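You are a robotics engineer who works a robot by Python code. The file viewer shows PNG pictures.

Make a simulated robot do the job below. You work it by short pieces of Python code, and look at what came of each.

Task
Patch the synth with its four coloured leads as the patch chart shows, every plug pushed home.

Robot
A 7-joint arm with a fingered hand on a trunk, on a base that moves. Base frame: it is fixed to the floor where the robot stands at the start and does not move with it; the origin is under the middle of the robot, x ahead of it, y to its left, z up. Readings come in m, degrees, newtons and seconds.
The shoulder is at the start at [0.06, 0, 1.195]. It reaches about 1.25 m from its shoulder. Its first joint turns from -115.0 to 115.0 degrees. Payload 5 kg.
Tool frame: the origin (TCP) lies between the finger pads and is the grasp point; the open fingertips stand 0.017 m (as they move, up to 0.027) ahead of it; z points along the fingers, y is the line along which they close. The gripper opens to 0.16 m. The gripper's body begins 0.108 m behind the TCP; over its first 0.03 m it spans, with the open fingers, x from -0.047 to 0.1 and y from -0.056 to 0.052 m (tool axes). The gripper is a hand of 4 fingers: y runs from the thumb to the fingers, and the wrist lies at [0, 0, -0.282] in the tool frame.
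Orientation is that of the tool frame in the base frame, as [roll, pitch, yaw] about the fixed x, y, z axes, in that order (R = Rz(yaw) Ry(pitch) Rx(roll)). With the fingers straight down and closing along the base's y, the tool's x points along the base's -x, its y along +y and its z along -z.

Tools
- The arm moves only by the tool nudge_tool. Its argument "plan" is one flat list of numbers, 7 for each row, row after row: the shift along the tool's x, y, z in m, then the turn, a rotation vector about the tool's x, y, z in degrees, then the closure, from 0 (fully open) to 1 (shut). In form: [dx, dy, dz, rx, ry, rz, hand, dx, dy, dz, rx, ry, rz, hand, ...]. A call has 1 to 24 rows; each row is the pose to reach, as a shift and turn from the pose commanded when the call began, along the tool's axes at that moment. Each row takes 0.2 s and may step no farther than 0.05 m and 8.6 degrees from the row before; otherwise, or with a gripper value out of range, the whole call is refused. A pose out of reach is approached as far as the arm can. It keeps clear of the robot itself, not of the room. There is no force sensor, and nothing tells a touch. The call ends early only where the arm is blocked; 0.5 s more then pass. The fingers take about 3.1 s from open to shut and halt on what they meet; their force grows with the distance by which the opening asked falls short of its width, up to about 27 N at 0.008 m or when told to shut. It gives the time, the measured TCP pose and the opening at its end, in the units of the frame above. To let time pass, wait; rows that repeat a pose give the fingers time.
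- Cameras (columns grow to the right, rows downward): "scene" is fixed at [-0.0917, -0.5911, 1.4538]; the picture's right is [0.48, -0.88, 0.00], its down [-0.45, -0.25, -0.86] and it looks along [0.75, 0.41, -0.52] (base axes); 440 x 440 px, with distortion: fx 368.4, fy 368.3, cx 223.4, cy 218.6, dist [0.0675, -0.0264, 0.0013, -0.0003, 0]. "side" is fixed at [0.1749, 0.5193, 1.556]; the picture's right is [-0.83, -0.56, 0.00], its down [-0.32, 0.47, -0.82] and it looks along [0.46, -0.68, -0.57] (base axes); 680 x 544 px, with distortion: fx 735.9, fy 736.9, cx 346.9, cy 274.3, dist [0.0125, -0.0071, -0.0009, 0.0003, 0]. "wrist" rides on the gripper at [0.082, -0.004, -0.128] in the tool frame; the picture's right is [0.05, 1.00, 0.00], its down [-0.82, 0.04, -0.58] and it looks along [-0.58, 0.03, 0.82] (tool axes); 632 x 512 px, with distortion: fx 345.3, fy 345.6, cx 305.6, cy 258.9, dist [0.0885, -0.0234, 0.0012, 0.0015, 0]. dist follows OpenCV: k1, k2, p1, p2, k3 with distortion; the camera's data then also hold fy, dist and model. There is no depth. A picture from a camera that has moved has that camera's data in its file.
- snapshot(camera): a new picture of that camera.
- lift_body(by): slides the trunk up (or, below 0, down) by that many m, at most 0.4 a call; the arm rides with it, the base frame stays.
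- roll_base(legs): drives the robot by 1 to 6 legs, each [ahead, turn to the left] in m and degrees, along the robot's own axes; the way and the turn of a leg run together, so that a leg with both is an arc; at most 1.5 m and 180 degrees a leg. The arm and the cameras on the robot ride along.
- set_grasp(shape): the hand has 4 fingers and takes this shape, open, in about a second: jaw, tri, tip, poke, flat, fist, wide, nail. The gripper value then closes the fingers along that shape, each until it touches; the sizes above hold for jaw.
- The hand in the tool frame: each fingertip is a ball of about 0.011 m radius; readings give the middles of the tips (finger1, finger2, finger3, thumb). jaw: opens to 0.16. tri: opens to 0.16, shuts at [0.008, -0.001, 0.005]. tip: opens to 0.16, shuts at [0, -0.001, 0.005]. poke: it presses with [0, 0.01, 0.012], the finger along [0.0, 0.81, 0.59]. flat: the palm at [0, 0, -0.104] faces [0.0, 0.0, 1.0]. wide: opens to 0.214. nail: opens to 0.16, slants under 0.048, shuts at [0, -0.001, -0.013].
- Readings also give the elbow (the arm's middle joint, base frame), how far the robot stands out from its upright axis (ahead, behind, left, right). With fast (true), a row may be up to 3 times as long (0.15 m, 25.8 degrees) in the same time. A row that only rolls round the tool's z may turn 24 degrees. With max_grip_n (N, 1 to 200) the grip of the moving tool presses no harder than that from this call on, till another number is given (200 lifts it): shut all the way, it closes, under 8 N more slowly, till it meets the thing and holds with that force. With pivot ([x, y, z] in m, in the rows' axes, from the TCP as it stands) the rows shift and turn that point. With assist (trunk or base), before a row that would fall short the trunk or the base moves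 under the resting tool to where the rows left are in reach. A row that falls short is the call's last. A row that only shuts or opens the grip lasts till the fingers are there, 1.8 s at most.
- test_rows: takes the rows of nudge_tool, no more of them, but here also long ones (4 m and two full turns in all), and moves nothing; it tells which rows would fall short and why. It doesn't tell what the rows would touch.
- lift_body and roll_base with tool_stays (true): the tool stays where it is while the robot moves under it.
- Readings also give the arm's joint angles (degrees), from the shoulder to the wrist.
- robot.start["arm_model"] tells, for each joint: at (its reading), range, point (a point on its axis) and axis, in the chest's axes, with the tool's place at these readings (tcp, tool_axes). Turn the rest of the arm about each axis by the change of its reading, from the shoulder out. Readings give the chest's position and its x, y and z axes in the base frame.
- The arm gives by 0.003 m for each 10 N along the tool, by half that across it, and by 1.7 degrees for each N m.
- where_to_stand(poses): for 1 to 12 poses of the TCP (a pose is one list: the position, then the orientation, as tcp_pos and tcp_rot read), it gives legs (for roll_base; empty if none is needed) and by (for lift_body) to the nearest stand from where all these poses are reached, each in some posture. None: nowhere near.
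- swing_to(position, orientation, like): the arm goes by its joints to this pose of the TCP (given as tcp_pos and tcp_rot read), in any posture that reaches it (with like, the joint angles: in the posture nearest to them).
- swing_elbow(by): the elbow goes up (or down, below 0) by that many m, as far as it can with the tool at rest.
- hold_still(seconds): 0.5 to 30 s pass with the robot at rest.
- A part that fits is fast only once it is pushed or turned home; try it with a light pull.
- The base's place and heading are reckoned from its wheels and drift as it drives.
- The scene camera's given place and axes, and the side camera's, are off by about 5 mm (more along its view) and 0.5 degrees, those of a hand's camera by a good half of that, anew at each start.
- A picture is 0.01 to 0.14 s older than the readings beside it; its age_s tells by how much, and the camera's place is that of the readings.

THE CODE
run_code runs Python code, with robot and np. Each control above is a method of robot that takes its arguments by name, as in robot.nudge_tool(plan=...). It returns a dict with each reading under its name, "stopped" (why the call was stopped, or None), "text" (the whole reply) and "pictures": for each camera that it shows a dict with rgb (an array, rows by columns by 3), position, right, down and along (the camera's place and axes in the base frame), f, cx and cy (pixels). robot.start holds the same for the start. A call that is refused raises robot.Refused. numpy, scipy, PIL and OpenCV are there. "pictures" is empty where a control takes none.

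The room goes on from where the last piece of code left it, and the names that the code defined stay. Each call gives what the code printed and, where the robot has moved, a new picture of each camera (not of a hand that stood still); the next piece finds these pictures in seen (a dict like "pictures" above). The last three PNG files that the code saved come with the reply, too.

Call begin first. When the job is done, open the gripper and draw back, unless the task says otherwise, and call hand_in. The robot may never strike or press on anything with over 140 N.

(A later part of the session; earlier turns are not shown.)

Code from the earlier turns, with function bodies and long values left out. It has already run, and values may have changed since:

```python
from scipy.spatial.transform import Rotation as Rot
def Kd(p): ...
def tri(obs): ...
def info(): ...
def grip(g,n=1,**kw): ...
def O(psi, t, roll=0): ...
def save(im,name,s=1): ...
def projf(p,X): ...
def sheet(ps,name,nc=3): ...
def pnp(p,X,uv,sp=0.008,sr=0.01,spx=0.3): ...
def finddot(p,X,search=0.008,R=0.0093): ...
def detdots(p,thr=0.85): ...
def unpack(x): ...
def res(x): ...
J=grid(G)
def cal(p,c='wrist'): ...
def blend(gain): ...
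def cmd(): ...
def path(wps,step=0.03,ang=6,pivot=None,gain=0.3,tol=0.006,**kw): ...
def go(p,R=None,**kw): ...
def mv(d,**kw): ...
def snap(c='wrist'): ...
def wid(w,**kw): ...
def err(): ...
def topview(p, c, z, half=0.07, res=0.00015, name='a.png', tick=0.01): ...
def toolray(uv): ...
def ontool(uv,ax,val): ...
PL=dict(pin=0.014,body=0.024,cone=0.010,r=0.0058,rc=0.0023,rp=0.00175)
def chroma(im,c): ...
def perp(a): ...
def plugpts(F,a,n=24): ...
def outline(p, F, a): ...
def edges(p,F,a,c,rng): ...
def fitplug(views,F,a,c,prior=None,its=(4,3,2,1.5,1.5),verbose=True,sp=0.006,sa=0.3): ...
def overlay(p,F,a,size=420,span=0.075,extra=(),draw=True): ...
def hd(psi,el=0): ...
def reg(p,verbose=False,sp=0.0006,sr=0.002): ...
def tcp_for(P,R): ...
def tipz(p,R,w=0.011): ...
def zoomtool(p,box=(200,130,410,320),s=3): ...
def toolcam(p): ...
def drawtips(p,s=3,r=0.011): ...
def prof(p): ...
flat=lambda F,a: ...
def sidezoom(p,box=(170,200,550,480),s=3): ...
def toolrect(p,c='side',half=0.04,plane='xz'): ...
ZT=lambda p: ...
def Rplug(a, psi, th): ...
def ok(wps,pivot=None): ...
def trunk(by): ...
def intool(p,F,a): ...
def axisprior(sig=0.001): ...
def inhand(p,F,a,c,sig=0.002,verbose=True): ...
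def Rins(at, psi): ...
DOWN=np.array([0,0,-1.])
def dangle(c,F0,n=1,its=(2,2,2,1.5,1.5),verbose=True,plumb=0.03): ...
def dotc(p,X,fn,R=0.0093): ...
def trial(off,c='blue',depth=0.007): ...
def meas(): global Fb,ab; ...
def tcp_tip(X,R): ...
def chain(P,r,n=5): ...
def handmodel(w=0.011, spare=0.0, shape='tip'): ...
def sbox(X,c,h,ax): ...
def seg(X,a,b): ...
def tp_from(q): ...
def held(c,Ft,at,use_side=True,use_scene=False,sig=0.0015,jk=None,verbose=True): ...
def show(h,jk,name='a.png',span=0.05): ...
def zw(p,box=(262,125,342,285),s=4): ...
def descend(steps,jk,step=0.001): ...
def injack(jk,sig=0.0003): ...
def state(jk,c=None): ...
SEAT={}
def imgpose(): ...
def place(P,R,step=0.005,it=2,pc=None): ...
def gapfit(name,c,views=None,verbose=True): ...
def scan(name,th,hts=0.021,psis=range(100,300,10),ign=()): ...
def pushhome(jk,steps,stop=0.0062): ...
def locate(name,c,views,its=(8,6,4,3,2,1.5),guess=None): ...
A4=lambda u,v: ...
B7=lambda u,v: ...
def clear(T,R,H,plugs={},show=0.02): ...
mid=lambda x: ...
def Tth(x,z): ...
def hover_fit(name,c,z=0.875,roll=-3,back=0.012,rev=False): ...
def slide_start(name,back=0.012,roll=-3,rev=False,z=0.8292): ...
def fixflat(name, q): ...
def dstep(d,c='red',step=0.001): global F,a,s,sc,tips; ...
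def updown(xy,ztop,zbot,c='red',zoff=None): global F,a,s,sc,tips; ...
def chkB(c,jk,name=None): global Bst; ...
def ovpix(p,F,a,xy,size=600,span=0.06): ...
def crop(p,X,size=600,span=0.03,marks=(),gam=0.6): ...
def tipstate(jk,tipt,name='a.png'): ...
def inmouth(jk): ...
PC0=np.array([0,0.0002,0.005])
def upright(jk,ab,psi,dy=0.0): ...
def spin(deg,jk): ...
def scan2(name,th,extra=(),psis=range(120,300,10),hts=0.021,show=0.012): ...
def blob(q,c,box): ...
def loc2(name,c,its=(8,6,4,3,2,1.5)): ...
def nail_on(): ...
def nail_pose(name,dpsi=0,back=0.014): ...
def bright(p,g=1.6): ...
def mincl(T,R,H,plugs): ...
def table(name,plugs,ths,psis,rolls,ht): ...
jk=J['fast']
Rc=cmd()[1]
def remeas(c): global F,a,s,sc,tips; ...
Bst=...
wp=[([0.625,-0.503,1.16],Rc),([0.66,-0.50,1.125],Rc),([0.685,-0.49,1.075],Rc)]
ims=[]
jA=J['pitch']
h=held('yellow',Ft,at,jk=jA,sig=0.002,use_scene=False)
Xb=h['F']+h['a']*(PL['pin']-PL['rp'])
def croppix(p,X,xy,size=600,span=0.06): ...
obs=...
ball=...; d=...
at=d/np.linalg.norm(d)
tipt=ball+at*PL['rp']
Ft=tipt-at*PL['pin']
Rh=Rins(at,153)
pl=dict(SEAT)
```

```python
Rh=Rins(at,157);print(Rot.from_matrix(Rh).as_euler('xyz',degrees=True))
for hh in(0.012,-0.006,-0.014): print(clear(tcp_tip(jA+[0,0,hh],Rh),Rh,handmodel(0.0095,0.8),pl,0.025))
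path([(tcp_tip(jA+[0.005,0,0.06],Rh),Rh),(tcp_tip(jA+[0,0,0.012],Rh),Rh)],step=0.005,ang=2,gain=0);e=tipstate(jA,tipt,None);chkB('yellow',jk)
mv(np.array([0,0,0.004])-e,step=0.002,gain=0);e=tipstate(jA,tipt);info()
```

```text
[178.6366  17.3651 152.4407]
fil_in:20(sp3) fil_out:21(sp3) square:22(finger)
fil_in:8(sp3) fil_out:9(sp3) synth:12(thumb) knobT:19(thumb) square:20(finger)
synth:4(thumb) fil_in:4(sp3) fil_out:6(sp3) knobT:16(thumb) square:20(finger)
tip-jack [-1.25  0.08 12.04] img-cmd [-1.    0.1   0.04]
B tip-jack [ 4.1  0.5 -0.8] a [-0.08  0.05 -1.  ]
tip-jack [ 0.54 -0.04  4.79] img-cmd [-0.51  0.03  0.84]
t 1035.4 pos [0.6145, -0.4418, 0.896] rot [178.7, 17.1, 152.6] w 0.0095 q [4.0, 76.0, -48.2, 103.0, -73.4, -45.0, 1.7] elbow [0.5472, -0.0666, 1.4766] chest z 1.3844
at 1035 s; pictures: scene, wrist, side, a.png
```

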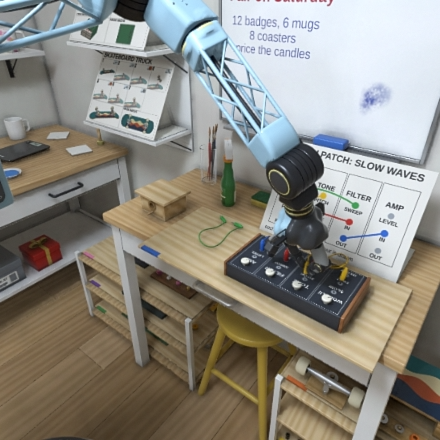

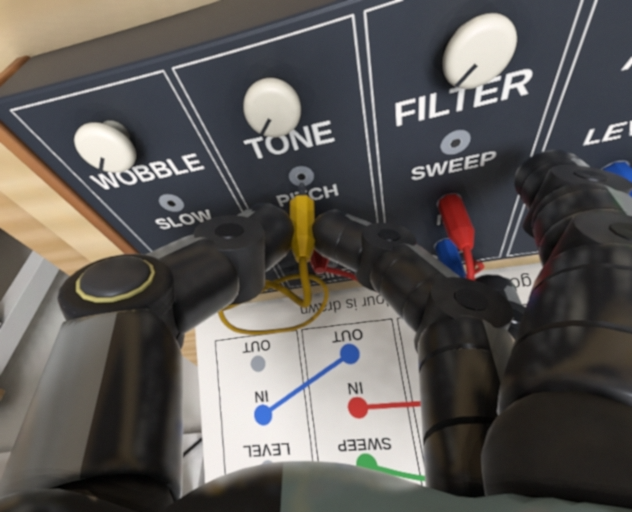

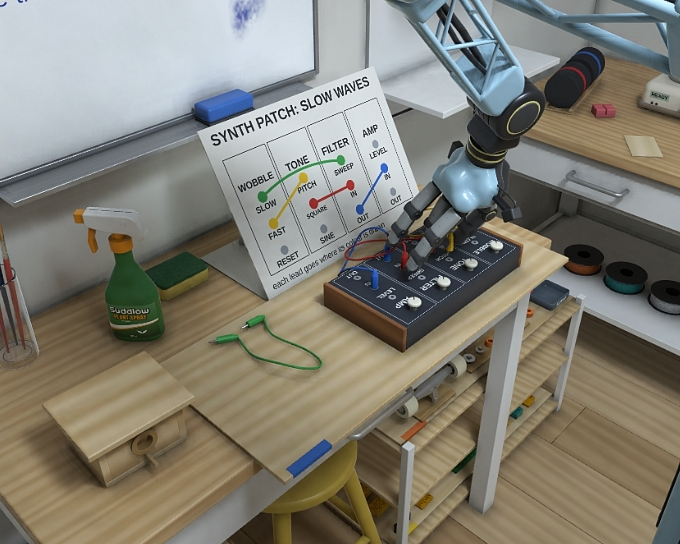

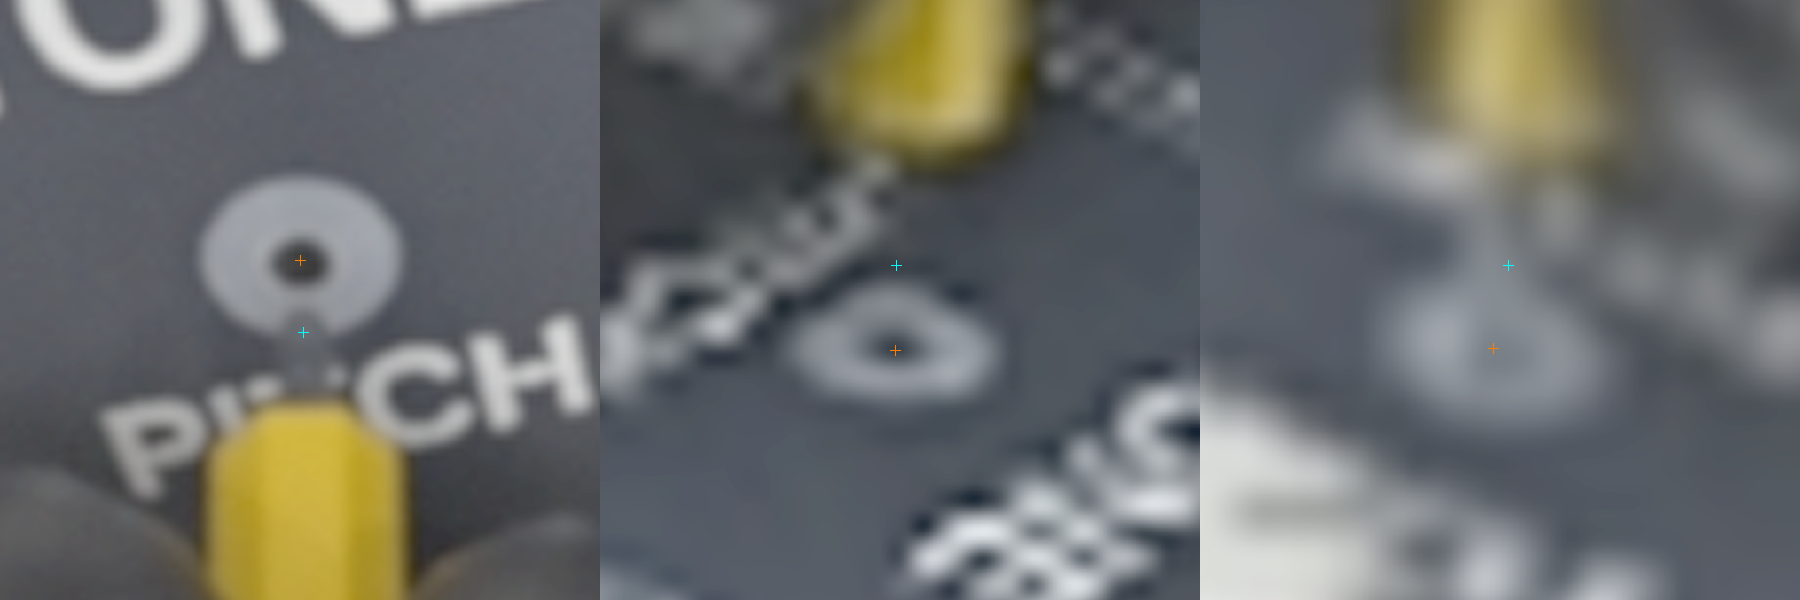

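```python
mv([-0.0005,0.0,-0.0015],gain=0)
ims=descend([0.002,0.0015,0.0015,0.0015,0.0015,0.0015,0.001],jA)
ims=[(255*(i/255.)**0.6).astype(np.uint8) for i in ims]
sheet(ims[1:],'a.png',6);tipstate(jA,tipt,None);sc=cal(snap('scene'),'scene');save(crop(sc,jk+[0,0,0.02],500,0.09,gam=0.7),'b.png')
```

```text
cmd z 0.8926 img-cmd [-0.45 -0.39  0.68] rot [0.04 0.3  0.08] meas [ 0.5 -1.3  0.4] sp1 [0.0295, 0.0944, 0.005] w 0.0095
cmd z 0.8911 img-cmd [-0.42 -0.34  0.76] rot [-0.04  0.32  0.13] meas [ 0.7 -0.8  0.9] sp1 [0.0295, 0.0944, 0.005] w 0.0095
cmd z 0.8896 img-cmd [-0.63  0.34  1.08] rot [-0.04  0.31  0.14] meas [-0.1 -0.6  0.5] sp1 [0.0295, 0.0944, 0.005] w 0.0095
cmd z 0.8881 img-cmd [-0.42  0.32  0.69] rot [-0.06  0.32  0.14] meas [ 0.6 -0.7  0.9] sp1 [0.0295, 0.0944, 0.005] w 0.0095
cmd z 0.8866 img-cmd [-0.38  0.26  1.23] rot [-0.05  0.3   0.15] meas [-0.4 -0.1  1.2] sp1 [0.0295, 0.0944, 0.005] w 0.0095
cmd z 0.8851 img-cmd [-0.42  0.32  1.59] rot [-0.08  0.31  0.15] meas [0.3 0.4 2.6] sp1 [0.0295, 0.0944, 0.005] w 0.0096
cmd z 0.8841 img-cmd [-0.56  0.47  1.31] rot [-0.07  0.33  0.14] meas [0.2 0.3 1. ] sp1 [0.0295, 0.0944, 0.005] w 0.0096
tip-jack [-0.03  0.35 -6.73] img-cmd [-0.57  0.47  1.31]
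at 1041 s; pictures: scene, wrist, side, a.png, b.png
```

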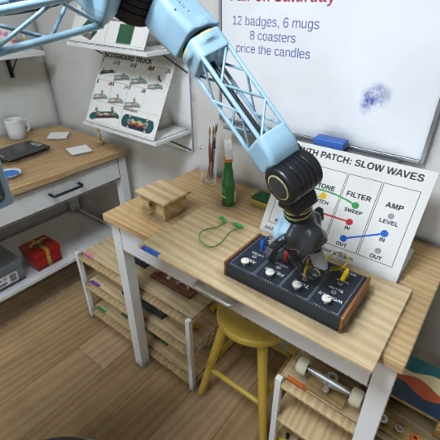

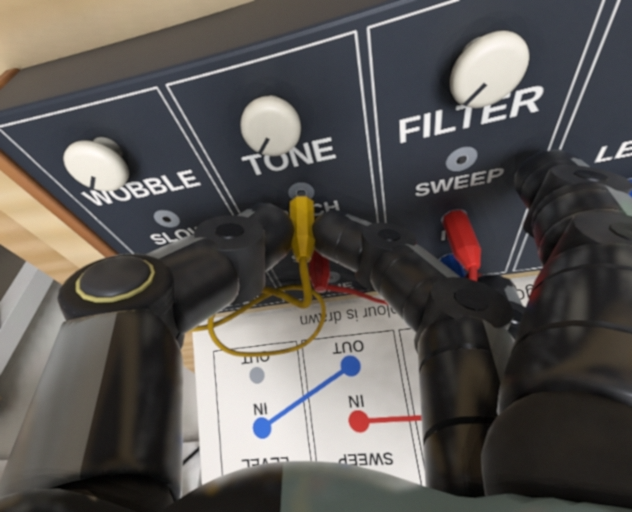

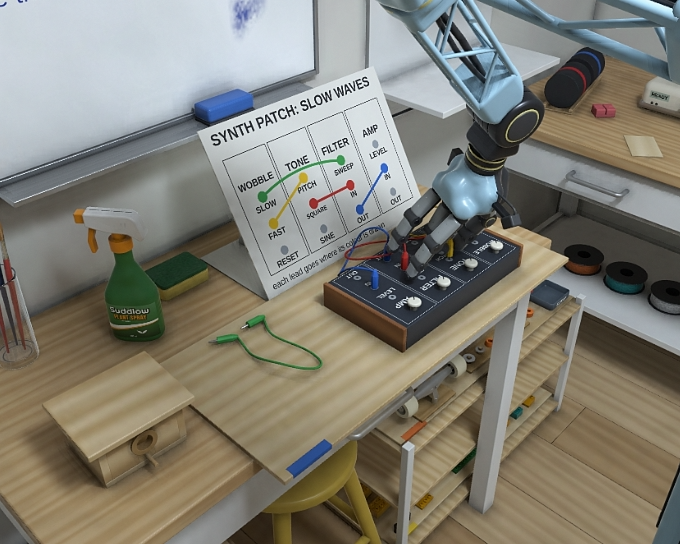

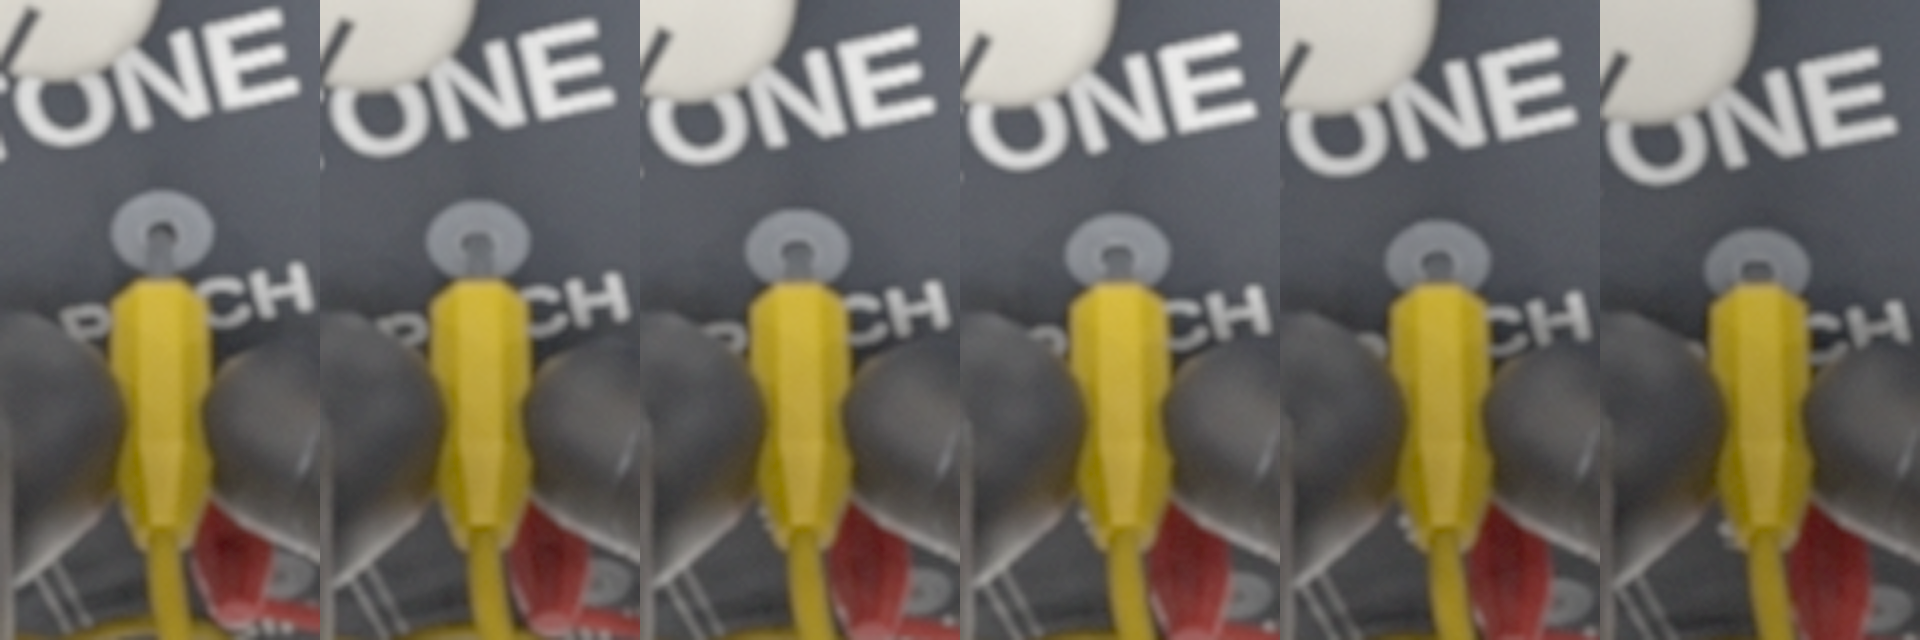

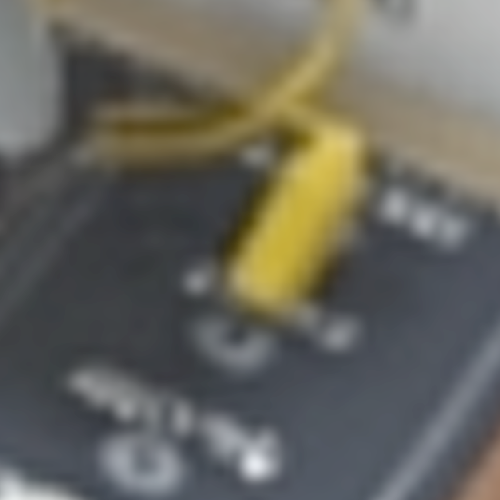

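```python
mv([0,0,0.0008],gain=0);wid(0.016)
R=O(152.5,-16,-2);w,q,tp,tR=place(jA+[0,0.0002,0.0073+0.0215],R,pc=PC0)
F,a=fitplug([bright(q,1.3)],jA+[0,0,0.007],DOWN,'yellow',prior=lambda F,a:np.r_[(F-jA)[:2]/0.0002,a[:2]/0.01],sa=0.03);print((F-jA)*1000)
grip(1.0,3,max_grip_n=25);state(jA)
ims=pushhome(jA,[0.003,0.002,0.002,0.0015,0.0015,0.0012,0.0012,0.001,0.001,0.001],0.0072)
ims=[(255*(i/255.)**0.6).astype(np.uint8) for i in ims];sheet(ims,'a.png',5)
```

```text
place err [ 0.61  0.43 -1.27]
place err [-0.55 -0.26  0.38]
yellow F [ 0.6166 -0.4421  0.8607] a [-0.0226 -0.0085 -0.9997] psi -159.3 el -88.6 med 0.12 n [43] sd [0.6  0.3  0.83] [0.6 1.4]
[ 1.8347 -0.6005  6.7567]
pinch [ 1.09  1.11 27.69] img-cmd [ 0.1  -0.2   0.14] rot [-0.41 -0.06 -0.03] w 0.008 [0.0308, 0.0976, 0.0045]
pinch [ 0.77  1.36 26.87] img-cmd [-0.22  0.06  2.31] rot [-0.43 -0.12 -0.04] w 0.0081
pinch [ 0.78  1.21 25.14] img-cmd [-0.2  -0.13  2.58] rot [-0.04  0.02 -0.07] w 0.0084
pinch [ 0.95  1.11 24.34] img-cmd [-0.02 -0.22  3.78] rot [-0.04  0.02 -0.06] w 0.0079
pinch [ 0.71  0.77 23.65] img-cmd [-0.28 -0.57  4.59] rot [-0.01 -0.05 -0.04] w 0.0079
pinch [ 0.48  1.29 23.1 ] img-cmd [-0.5  -0.04  5.54] rot [-0.05 -0.03 -0.06] w 0.008
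pinch [ 0.75  1.03 20.43] img-cmd [-0.22 -0.31  4.07] rot [-0.02  0.01 -0.04] w 0.008
pinch [ 0.74  1.1  19.88] img-cmd [-0.23 -0.24  4.73] rot [-0.07  0.01 -0.05] w 0.008
pinch [ 0.85  1.05 18.96] img-cmd [-0.13 -0.28  4.8 ] rot [-0.07  0.01 -0.05] w 0.008
pinch [ 0.85  0.96 18.86] img-cmd [-0.13 -0.37  5.7 ] rot [-0.07 -0.02 -0.05] w 0.0085
pinch [ 0.87  1.   18.61] img-cmd [-0.12 -0.33  6.45] rot [-0.11 -0.03 -0.11] w 0.0085
at 1056 s; pictures: scene, wrist, side, a.png
```

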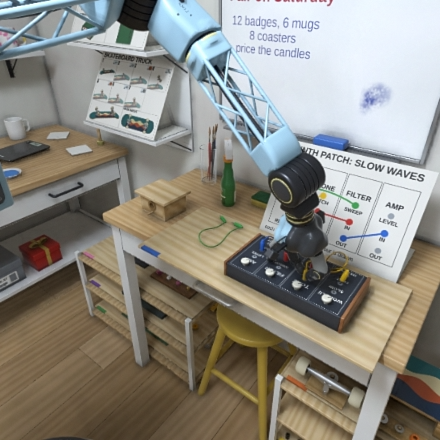

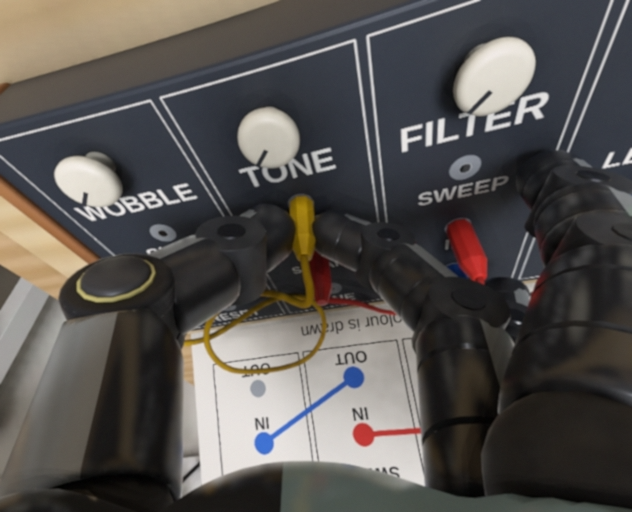

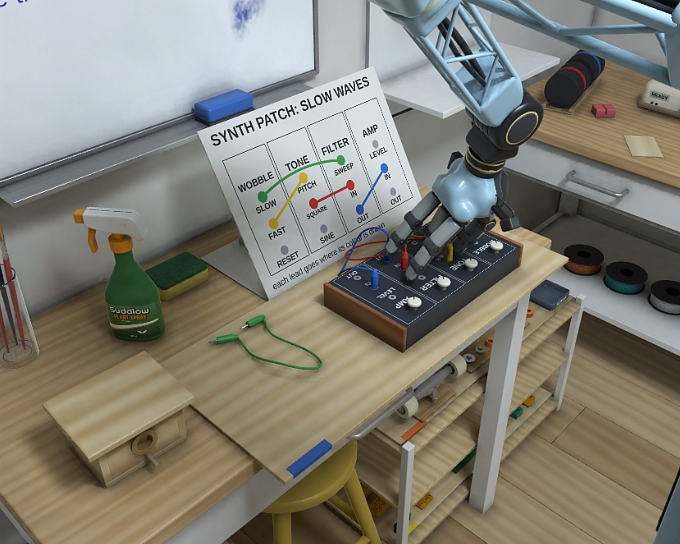

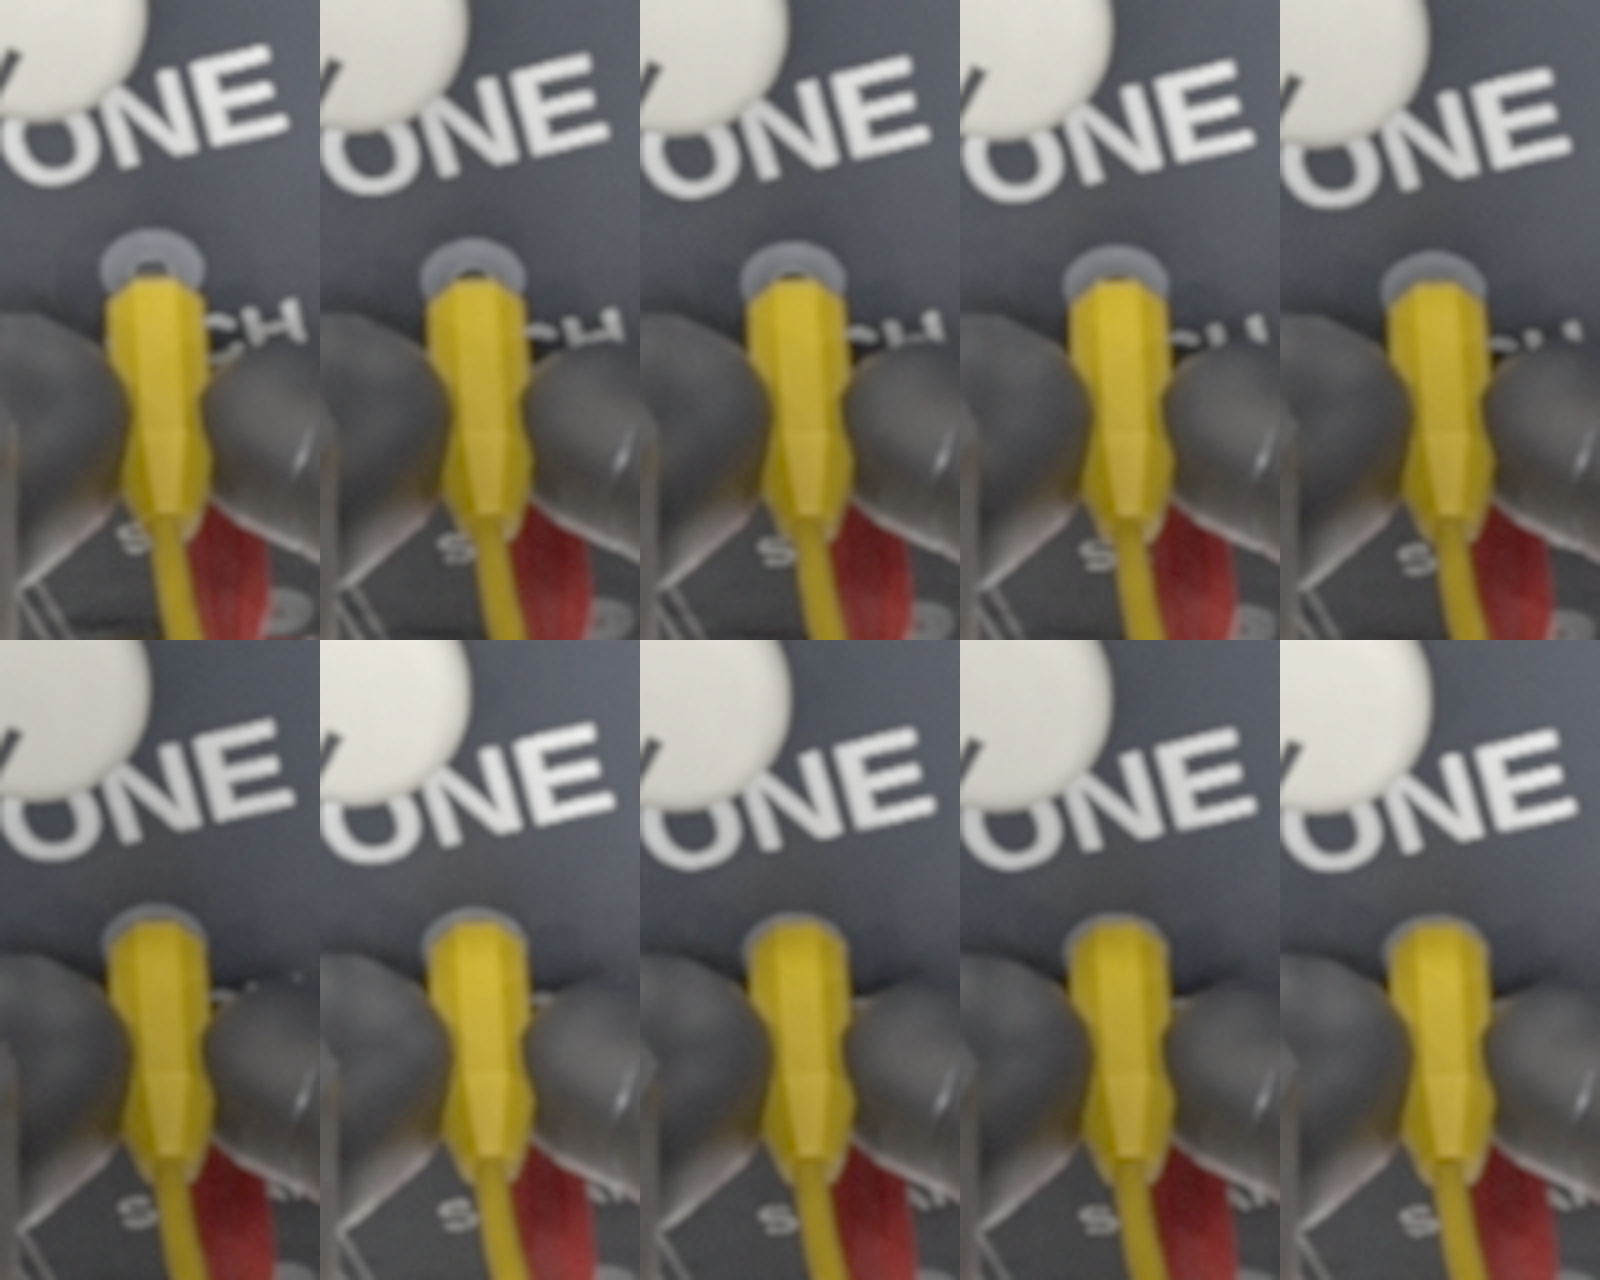

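```python
pushhome(jA,[0.001],0.0072)
mv([0,0,0.0058],step=0.002,gain=0,tol=0.02);wid(0.018);blend(0.5)
w=snap();q=reg(w);gapfit('pitch','yellow',[q]);gapfit('pitch','yellow',[bright(q,1.3)]);gapfit('fil_in','red',[q]);SEAT['pitch']=(jA,DOWN)
p,R=cmd();go(p+[-0.012,0.004,0.05],step=0.006);w2=snap();q=reg(w2);gapfit('pitch','yellow',[q]);gapfit('fil_in','red',[q]);gapfit('amp_in','blue',[q])
sheet([zoomtool(w),zoomtool(w2,(100,30,520,410),1.5)],'a.png',2)
```

```text
pinch [ 0.8   0.83 18.42] img-cmd [-0.19 -0.51  7.26] rot [-0.08 -0.09 -0.06] w 0.0086
pitch gap 1.18 xy [0.01 0.37]
pitch gap 1.18 xy [0.01 0.37]
fil_in gap 0.59 xy [-0.01  0.01]
pitch gap 1.71 xy [0.01 0.55]
fil_in gap 0.79 xy [-0.    0.03]
amp_in gap 0.74 xy [0.01 0.  ]
at 1062 s; pictures: scene, wrist, side, a.png
```

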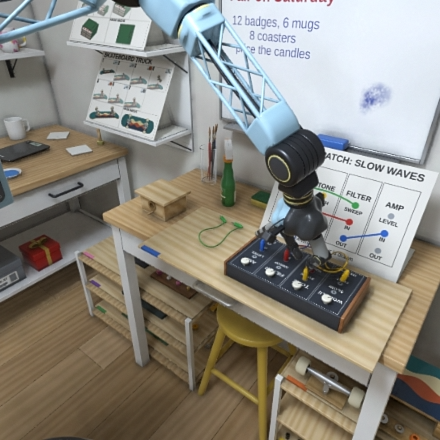

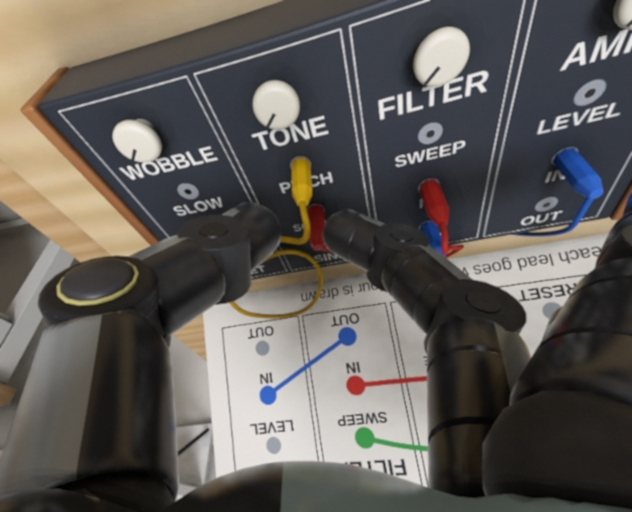

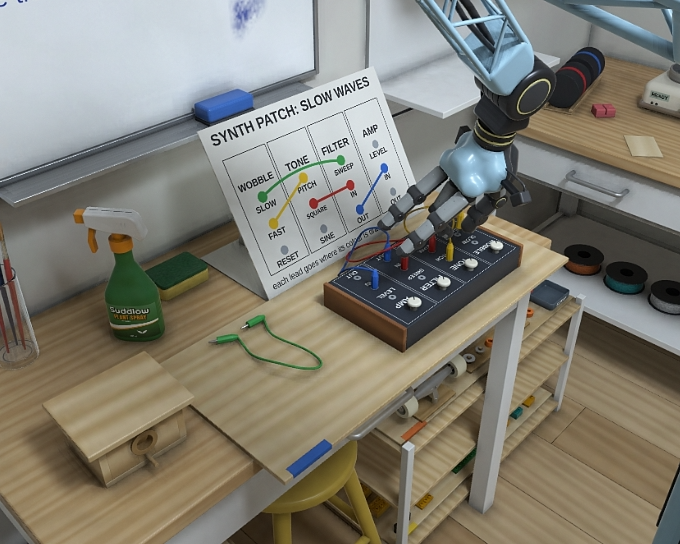

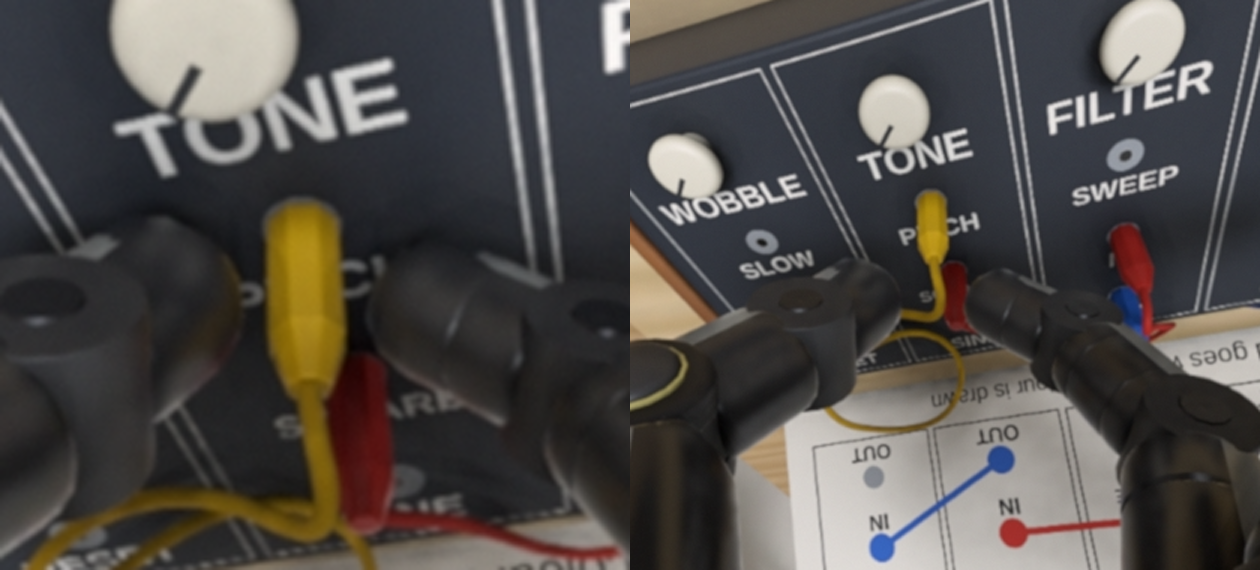

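```python
go(cmd()[0]+[-0.005,0,0.03],step=0.01)
R=O(160,-5);go(tcp_for(jk+[-0.005,0,0.095],R),R,step=0.012)
w=snap();q=reg(w);s=cal(snap('side'),'side');sc=cal(snap('scene'),'scene')
Fb,ab=fitplug([q,sc],jk+[0.003,-0.001,0.013],[-0.22,0.08,-0.97],'yellow',prior=inmouth(jk));print((Fb+ab*PL['pin']-jk)*1000)
gapfit('pitch','yellow',[q]);gapfit('square','red',[q])
for ps in(140,150,160,165,170,175):
    R=Rplug(ab,ps,16);T=tcp_for(Fb-ab*0.021,R);R2=O(ps,-16);T2=tcp_for(jk+[0,0,0.021],R2)
    print(ps,clear(T,R,handmodel(0.02,0),SEAT,0.014),'|',clear(T,R,handmodel(0.009,1),SEAT,0.014),'|',clear(T2,R2,handmodel(0.009,1),SEAT,0.014))
sheet([overlay(q,Fb,ab,600,0.075,extra=[jk]),crop(s,jk+[0.01,0.02,0.03],600,0.2,gam=0.8),crop(sc,jk+[0.01,0.02,0.03],600,0.2,gam=0.8)],'a.png',3)
```

```text
yellow F [ 0.6397 -0.5244  0.8673] a [-0.0347  0.2381 -0.9706] psi 98.3 el -76.1 med 0.17 n [42, 43] sd [0.26 0.14 0.49] [0.7 0.8]
[-0.5973 -0.2444 -0.2982]
pitch gap 2.40 xy [-0.01  0.33]
square gap -0.33 xy [ 0.01 -0.02]
140  | square:13(sp1) | synth:1(sp1) square:8(sp1)
150 synth:14(thumb) | square:6(sp1) | synth:1(sp1) square:4(sp1)
160 synth:13(thumb) | square:7(sp1) | synth:1(sp1) square:8(sp1) pitch:9(sp1)
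165 synth:13(thumb) | square:11(sp1) pitch:12(sp1) | synth:1(sp1) pitch:4(sp1) square:11(sp1)
170 synth:13(thumb) | pitch:6(sp1) | pitch:-1(sp1) synth:1(sp1)
175 synth:13(thumb) | pitch:3(sp1) synth:14(thumb) | pitch:-5(sp1) synth:1(sp1) square:10(sp3)
at 1066 s; pictures: scene, wrist, side, a.png
```

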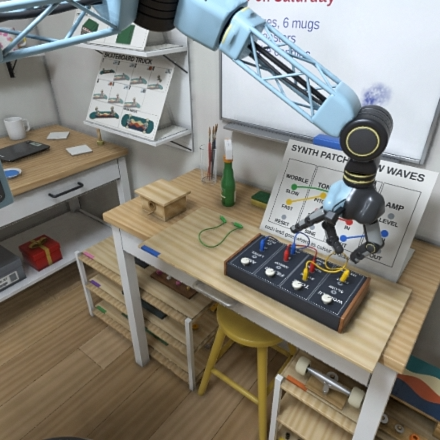

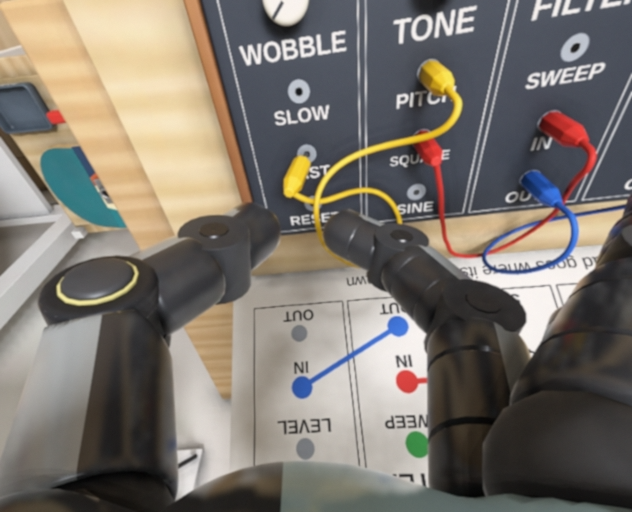

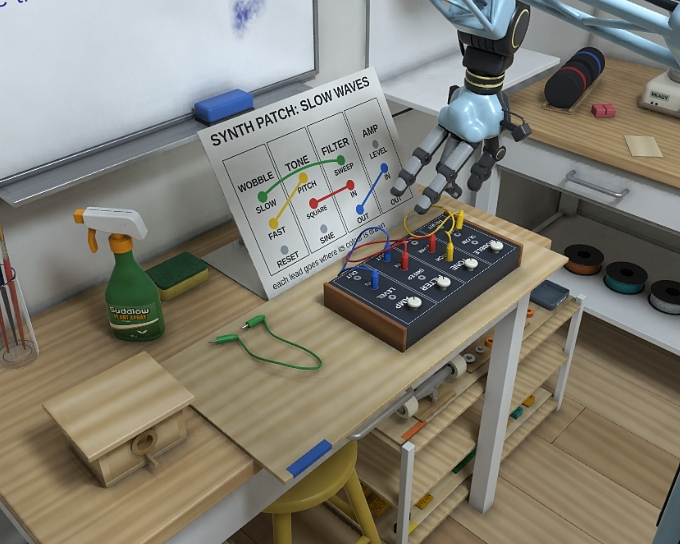

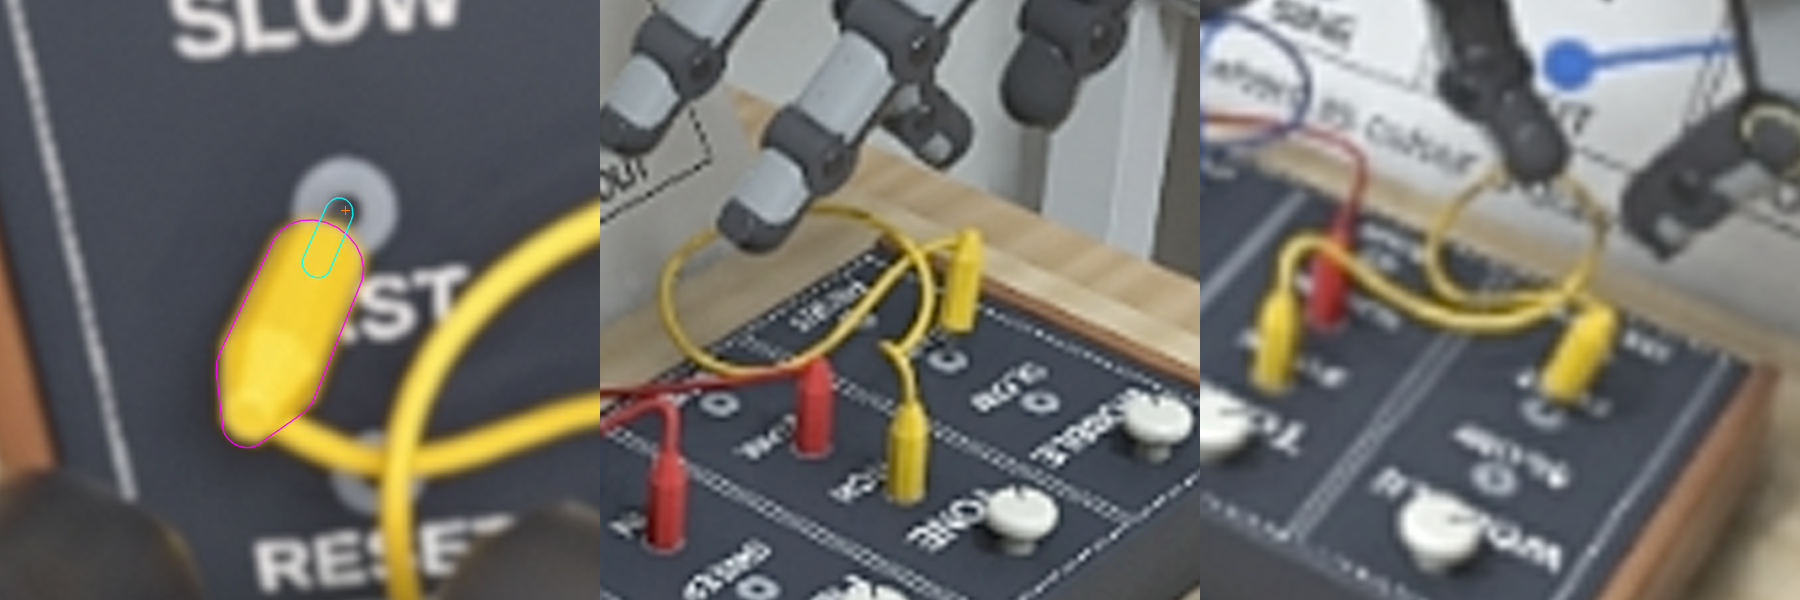

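```python
C=jk+[0.01,0.02,0.03]
for ss,cc in(((790,208),(1530,170)),((915,262),(1602,245)),((665,280),(1432,235)),((760,372),(1475,297)),((925,310),(1500,322))):
    X,e=tri([(s,croppix(s,C,(ss[0]-600,ss[1]),600,0.2)),(sc,croppix(sc,C,(cc[0]-1200,cc[1]),600,0.2))]);print(X,e)
for ps in(55,65,75,85):
    R=Rplug(ab,ps,16);T=tcp_for(Fb-ab*0.021,R);R2=O(ps,-16);T2=tcp_for(jk+[0,0,0.021],R2)
    print(ps,clear(T,R,handmodel(0.02,0),SEAT,0.025),'|',clear(T,R,handmodel(0.009,1),SEAT,0.025),'|',clear(T2,R2,handmodel(0.009,1),SEAT,0.025))
R=Rplug(ab,70,16);P=Fb-ab*0.021
wp=[(tcp_for(jk+[-0.003,-0.008,0.11],O(115,-3)),O(115,-3)),(tcp_for(P+[0,-0.003,0.07],R),R)]
good=ok(wp+[(tcp_for(P,R),R),(tcp_for(jk+[0,0,0.015],O(70,-16)),O(70,-16))]);print(good)
if good:
    path(wp,step=0.012,ang=6);info()
    w=snap();q=reg(w,True);sc=cal(snap('scene'),'scene')
    Fb,ab=fitplug([q,sc],Fb,ab,'yellow',prior=inmouth(jk),its=(3,2,2,1.5));print((Fb+ab*PL['pin']-jk)*1000)
    save(overlay(q,Fb,ab,600,0.075,extra=[jk]),'a.png')
```

```text
[ 0.6906 -0.4972  0.907 ] [0.0003, 0.0003]
[ 0.6609 -0.5228  0.8951] [0.0103, 0.0103]
[ 0.7147 -0.471   0.8696] [0.0141, 0.0141]
[ 0.6928 -0.4874  0.8484] [0.0005, 0.0005]
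[ 0.6416 -0.5031  0.8819] [0.0001, 0.0001]
55 synth:16(finger) | synth:17(finger) | synth:6(thumb)
65 synth:16(finger) | synth:17(finger) | synth:6(thumb)
75 synth:17(finger) | synth:18(finger) | synth:6(thumb)
85 synth:18(finger) | synth:18(finger) | synth:6(thumb)
True
t 1069.3 pos [0.6385, -0.5331, 0.9633] rot [-173.3, 4.0, 70.7] w 0.0192 q [7.7, 87.2, -67.9, 73.2, -107.9, -70.0, 123.8] elbow [0.5493, -0.1069, 1.3918] chest z 1.386
reg 2 [-0.2698 -0.6259 -0.4269  3.0195 -1.5682  1.5011] 0.06
yellow F [ 0.6406 -0.5242  0.8674] a [-0.0157  0.2521 -0.9676] psi 93.6 el -75.4 med 0.13 n [31, 43] sd [0.13 0.15 0.34] [0.6 0.4]
[ 0.5072  0.1335 -0.1515]
at 1069 s; pictures: scene, wrist, side, a.png
```

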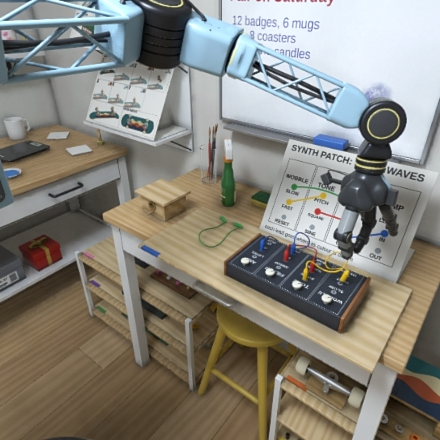

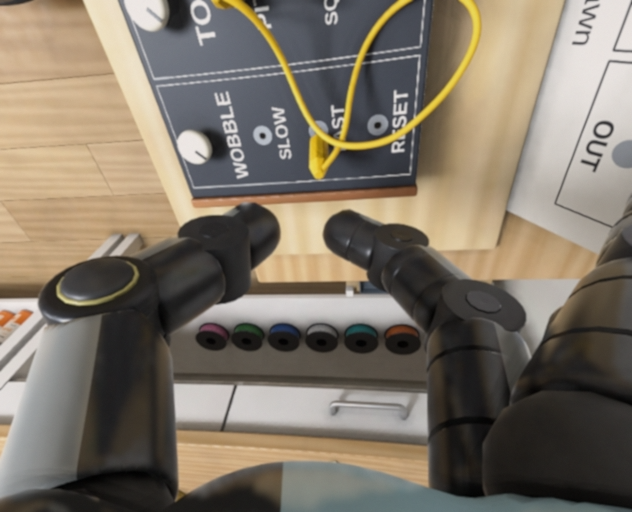

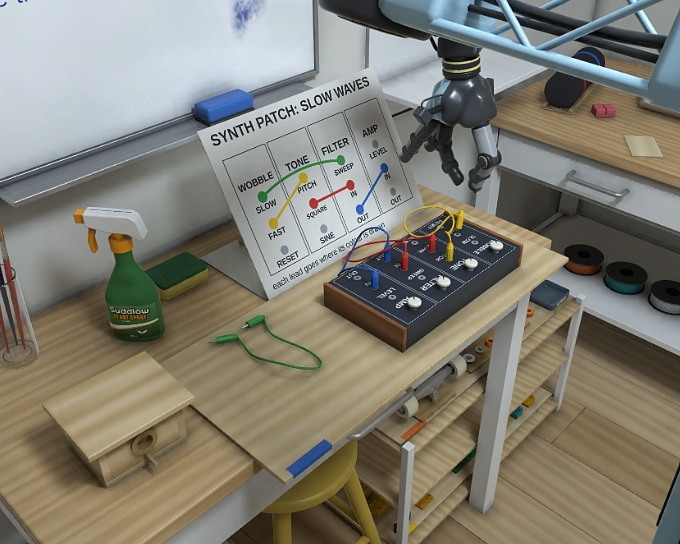

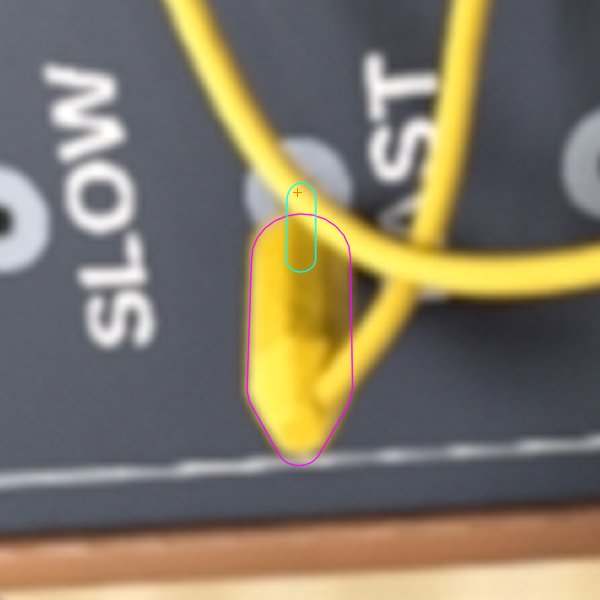

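```python
import inspect
go(P-R@PC0+np.array([0,0,0.04]),R,step=0.008,gain=0)
w,q,tp,tR=imgpose()
s=cal(snap('side'),'side');sc=cal(snap('scene'),'scene')
print(PL)
sheet([crop(p,jk+[0,0,0.025],600,0.1,[(Fb,(0,255,255)),(jk,(255,128,0)),(P,(255,0,0))]) for p in(q,s,sc)],'a.png',3)
```

```text
{'pin': 0.014, 'body': 0.024, 'cone': 0.01, 'r': 0.0058, 'rc': 0.0023, 'rp': 0.00175}
at 1070 s; pictures: scene, wrist, side, a.png
```

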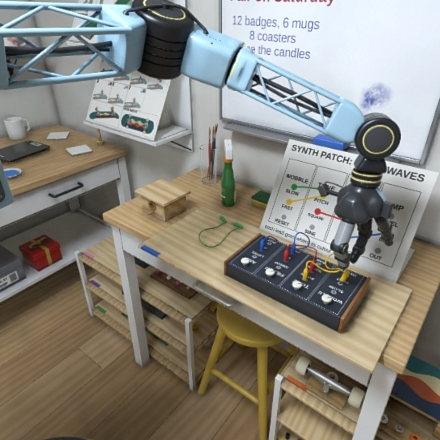

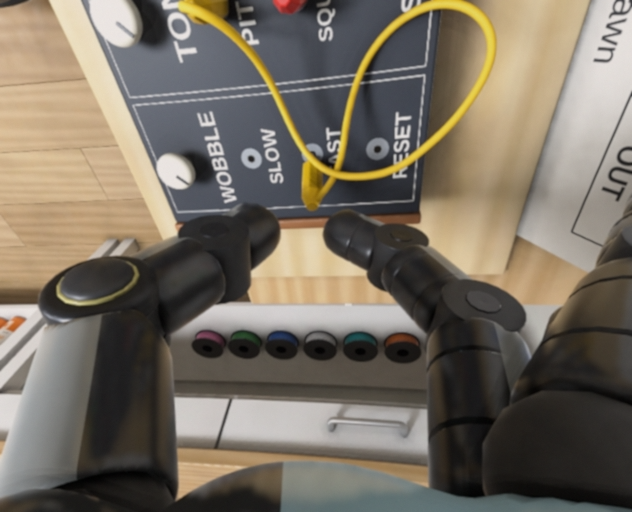

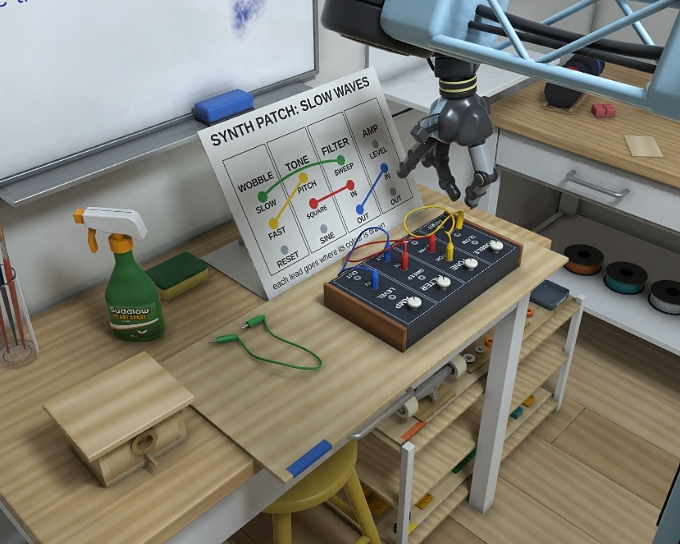

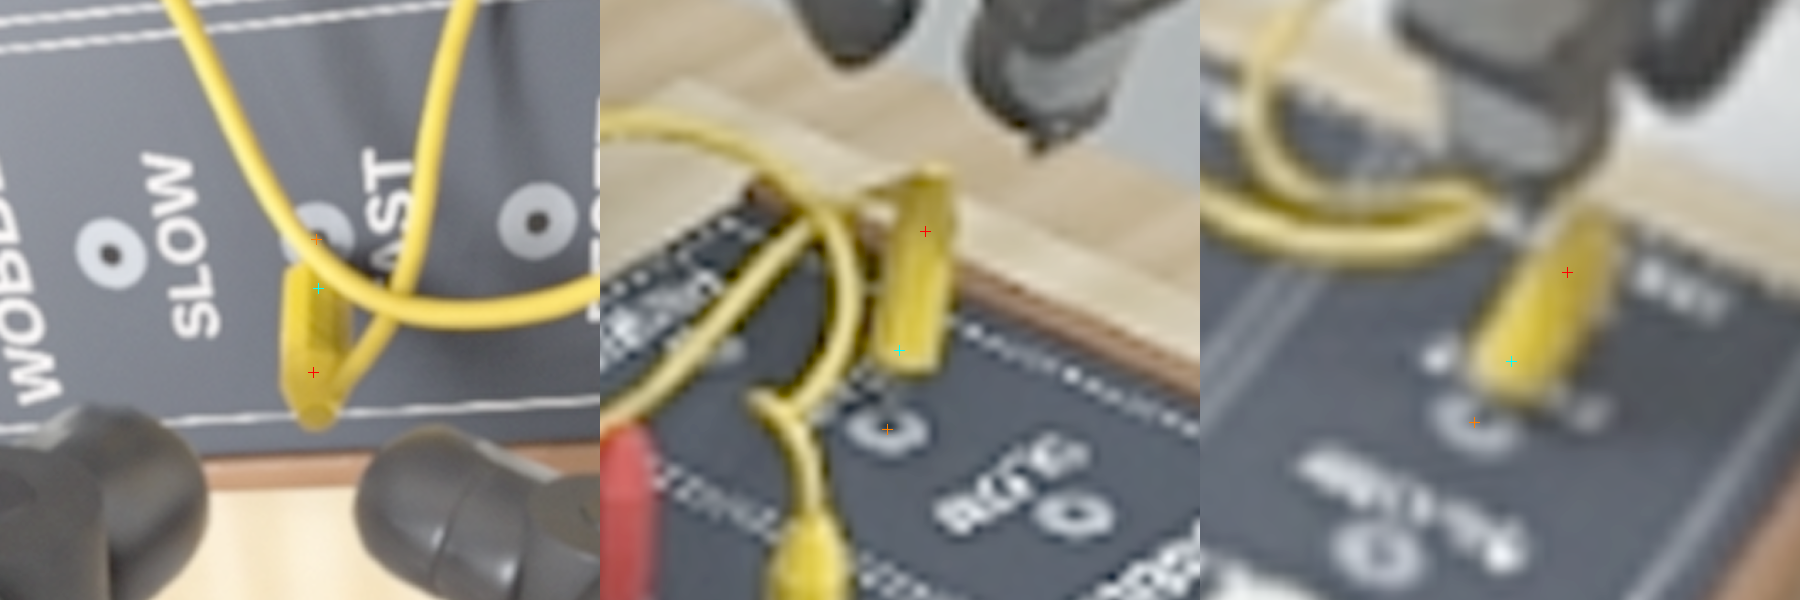

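```python
q=reg(w,True)
F1,a1=fitplug([q,s,sc],Fb,ab,'yellow',prior=lambda F,a:(F+a*PL['pin']-jk)/np.array([0.0007,0.0007,0.001]))
print((F1+a1*PL['pin']-jk)*1000)
Fb,ab=F1,a1;P=Fb-ab*0.021;R=Rplug(ab,70,16)
w,q,tp,tR=place(P+[0,0,0.018],R,pc=PC0,step=0.004)
s=cal(snap('side'),'side');sc=cal(snap('scene'),'scene')
sheet([crop(p,jk+[0,0,0.025],600,0.1,[(Fb,(0,255,255)),(jk,(255,128,0)),(P,(255,0,0)),(tp+tR@PC0,(255,0,255))]) for p in(q,s,sc)],'a.png',3)
```

```text
reg 2 [-0.0599  0.0015 -0.8658  0.4327 -0.4581  0.4973] 0.04
yellow F [ 0.6406 -0.5241  0.8664] a [-0.0199  0.2507 -0.9679] psi 94.5 el -75.4 med 0.14 n [34, 41, 43] sd [0.12 0.18 0.23] [0.6 0.3]
[ 0.4673  0.1904 -1.1322]
place err [-0.45 -0.71  1.19]
place err [ 0.29 -0.31  0.28]
at 1073 s; pictures: scene, wrist, side, a.png
```

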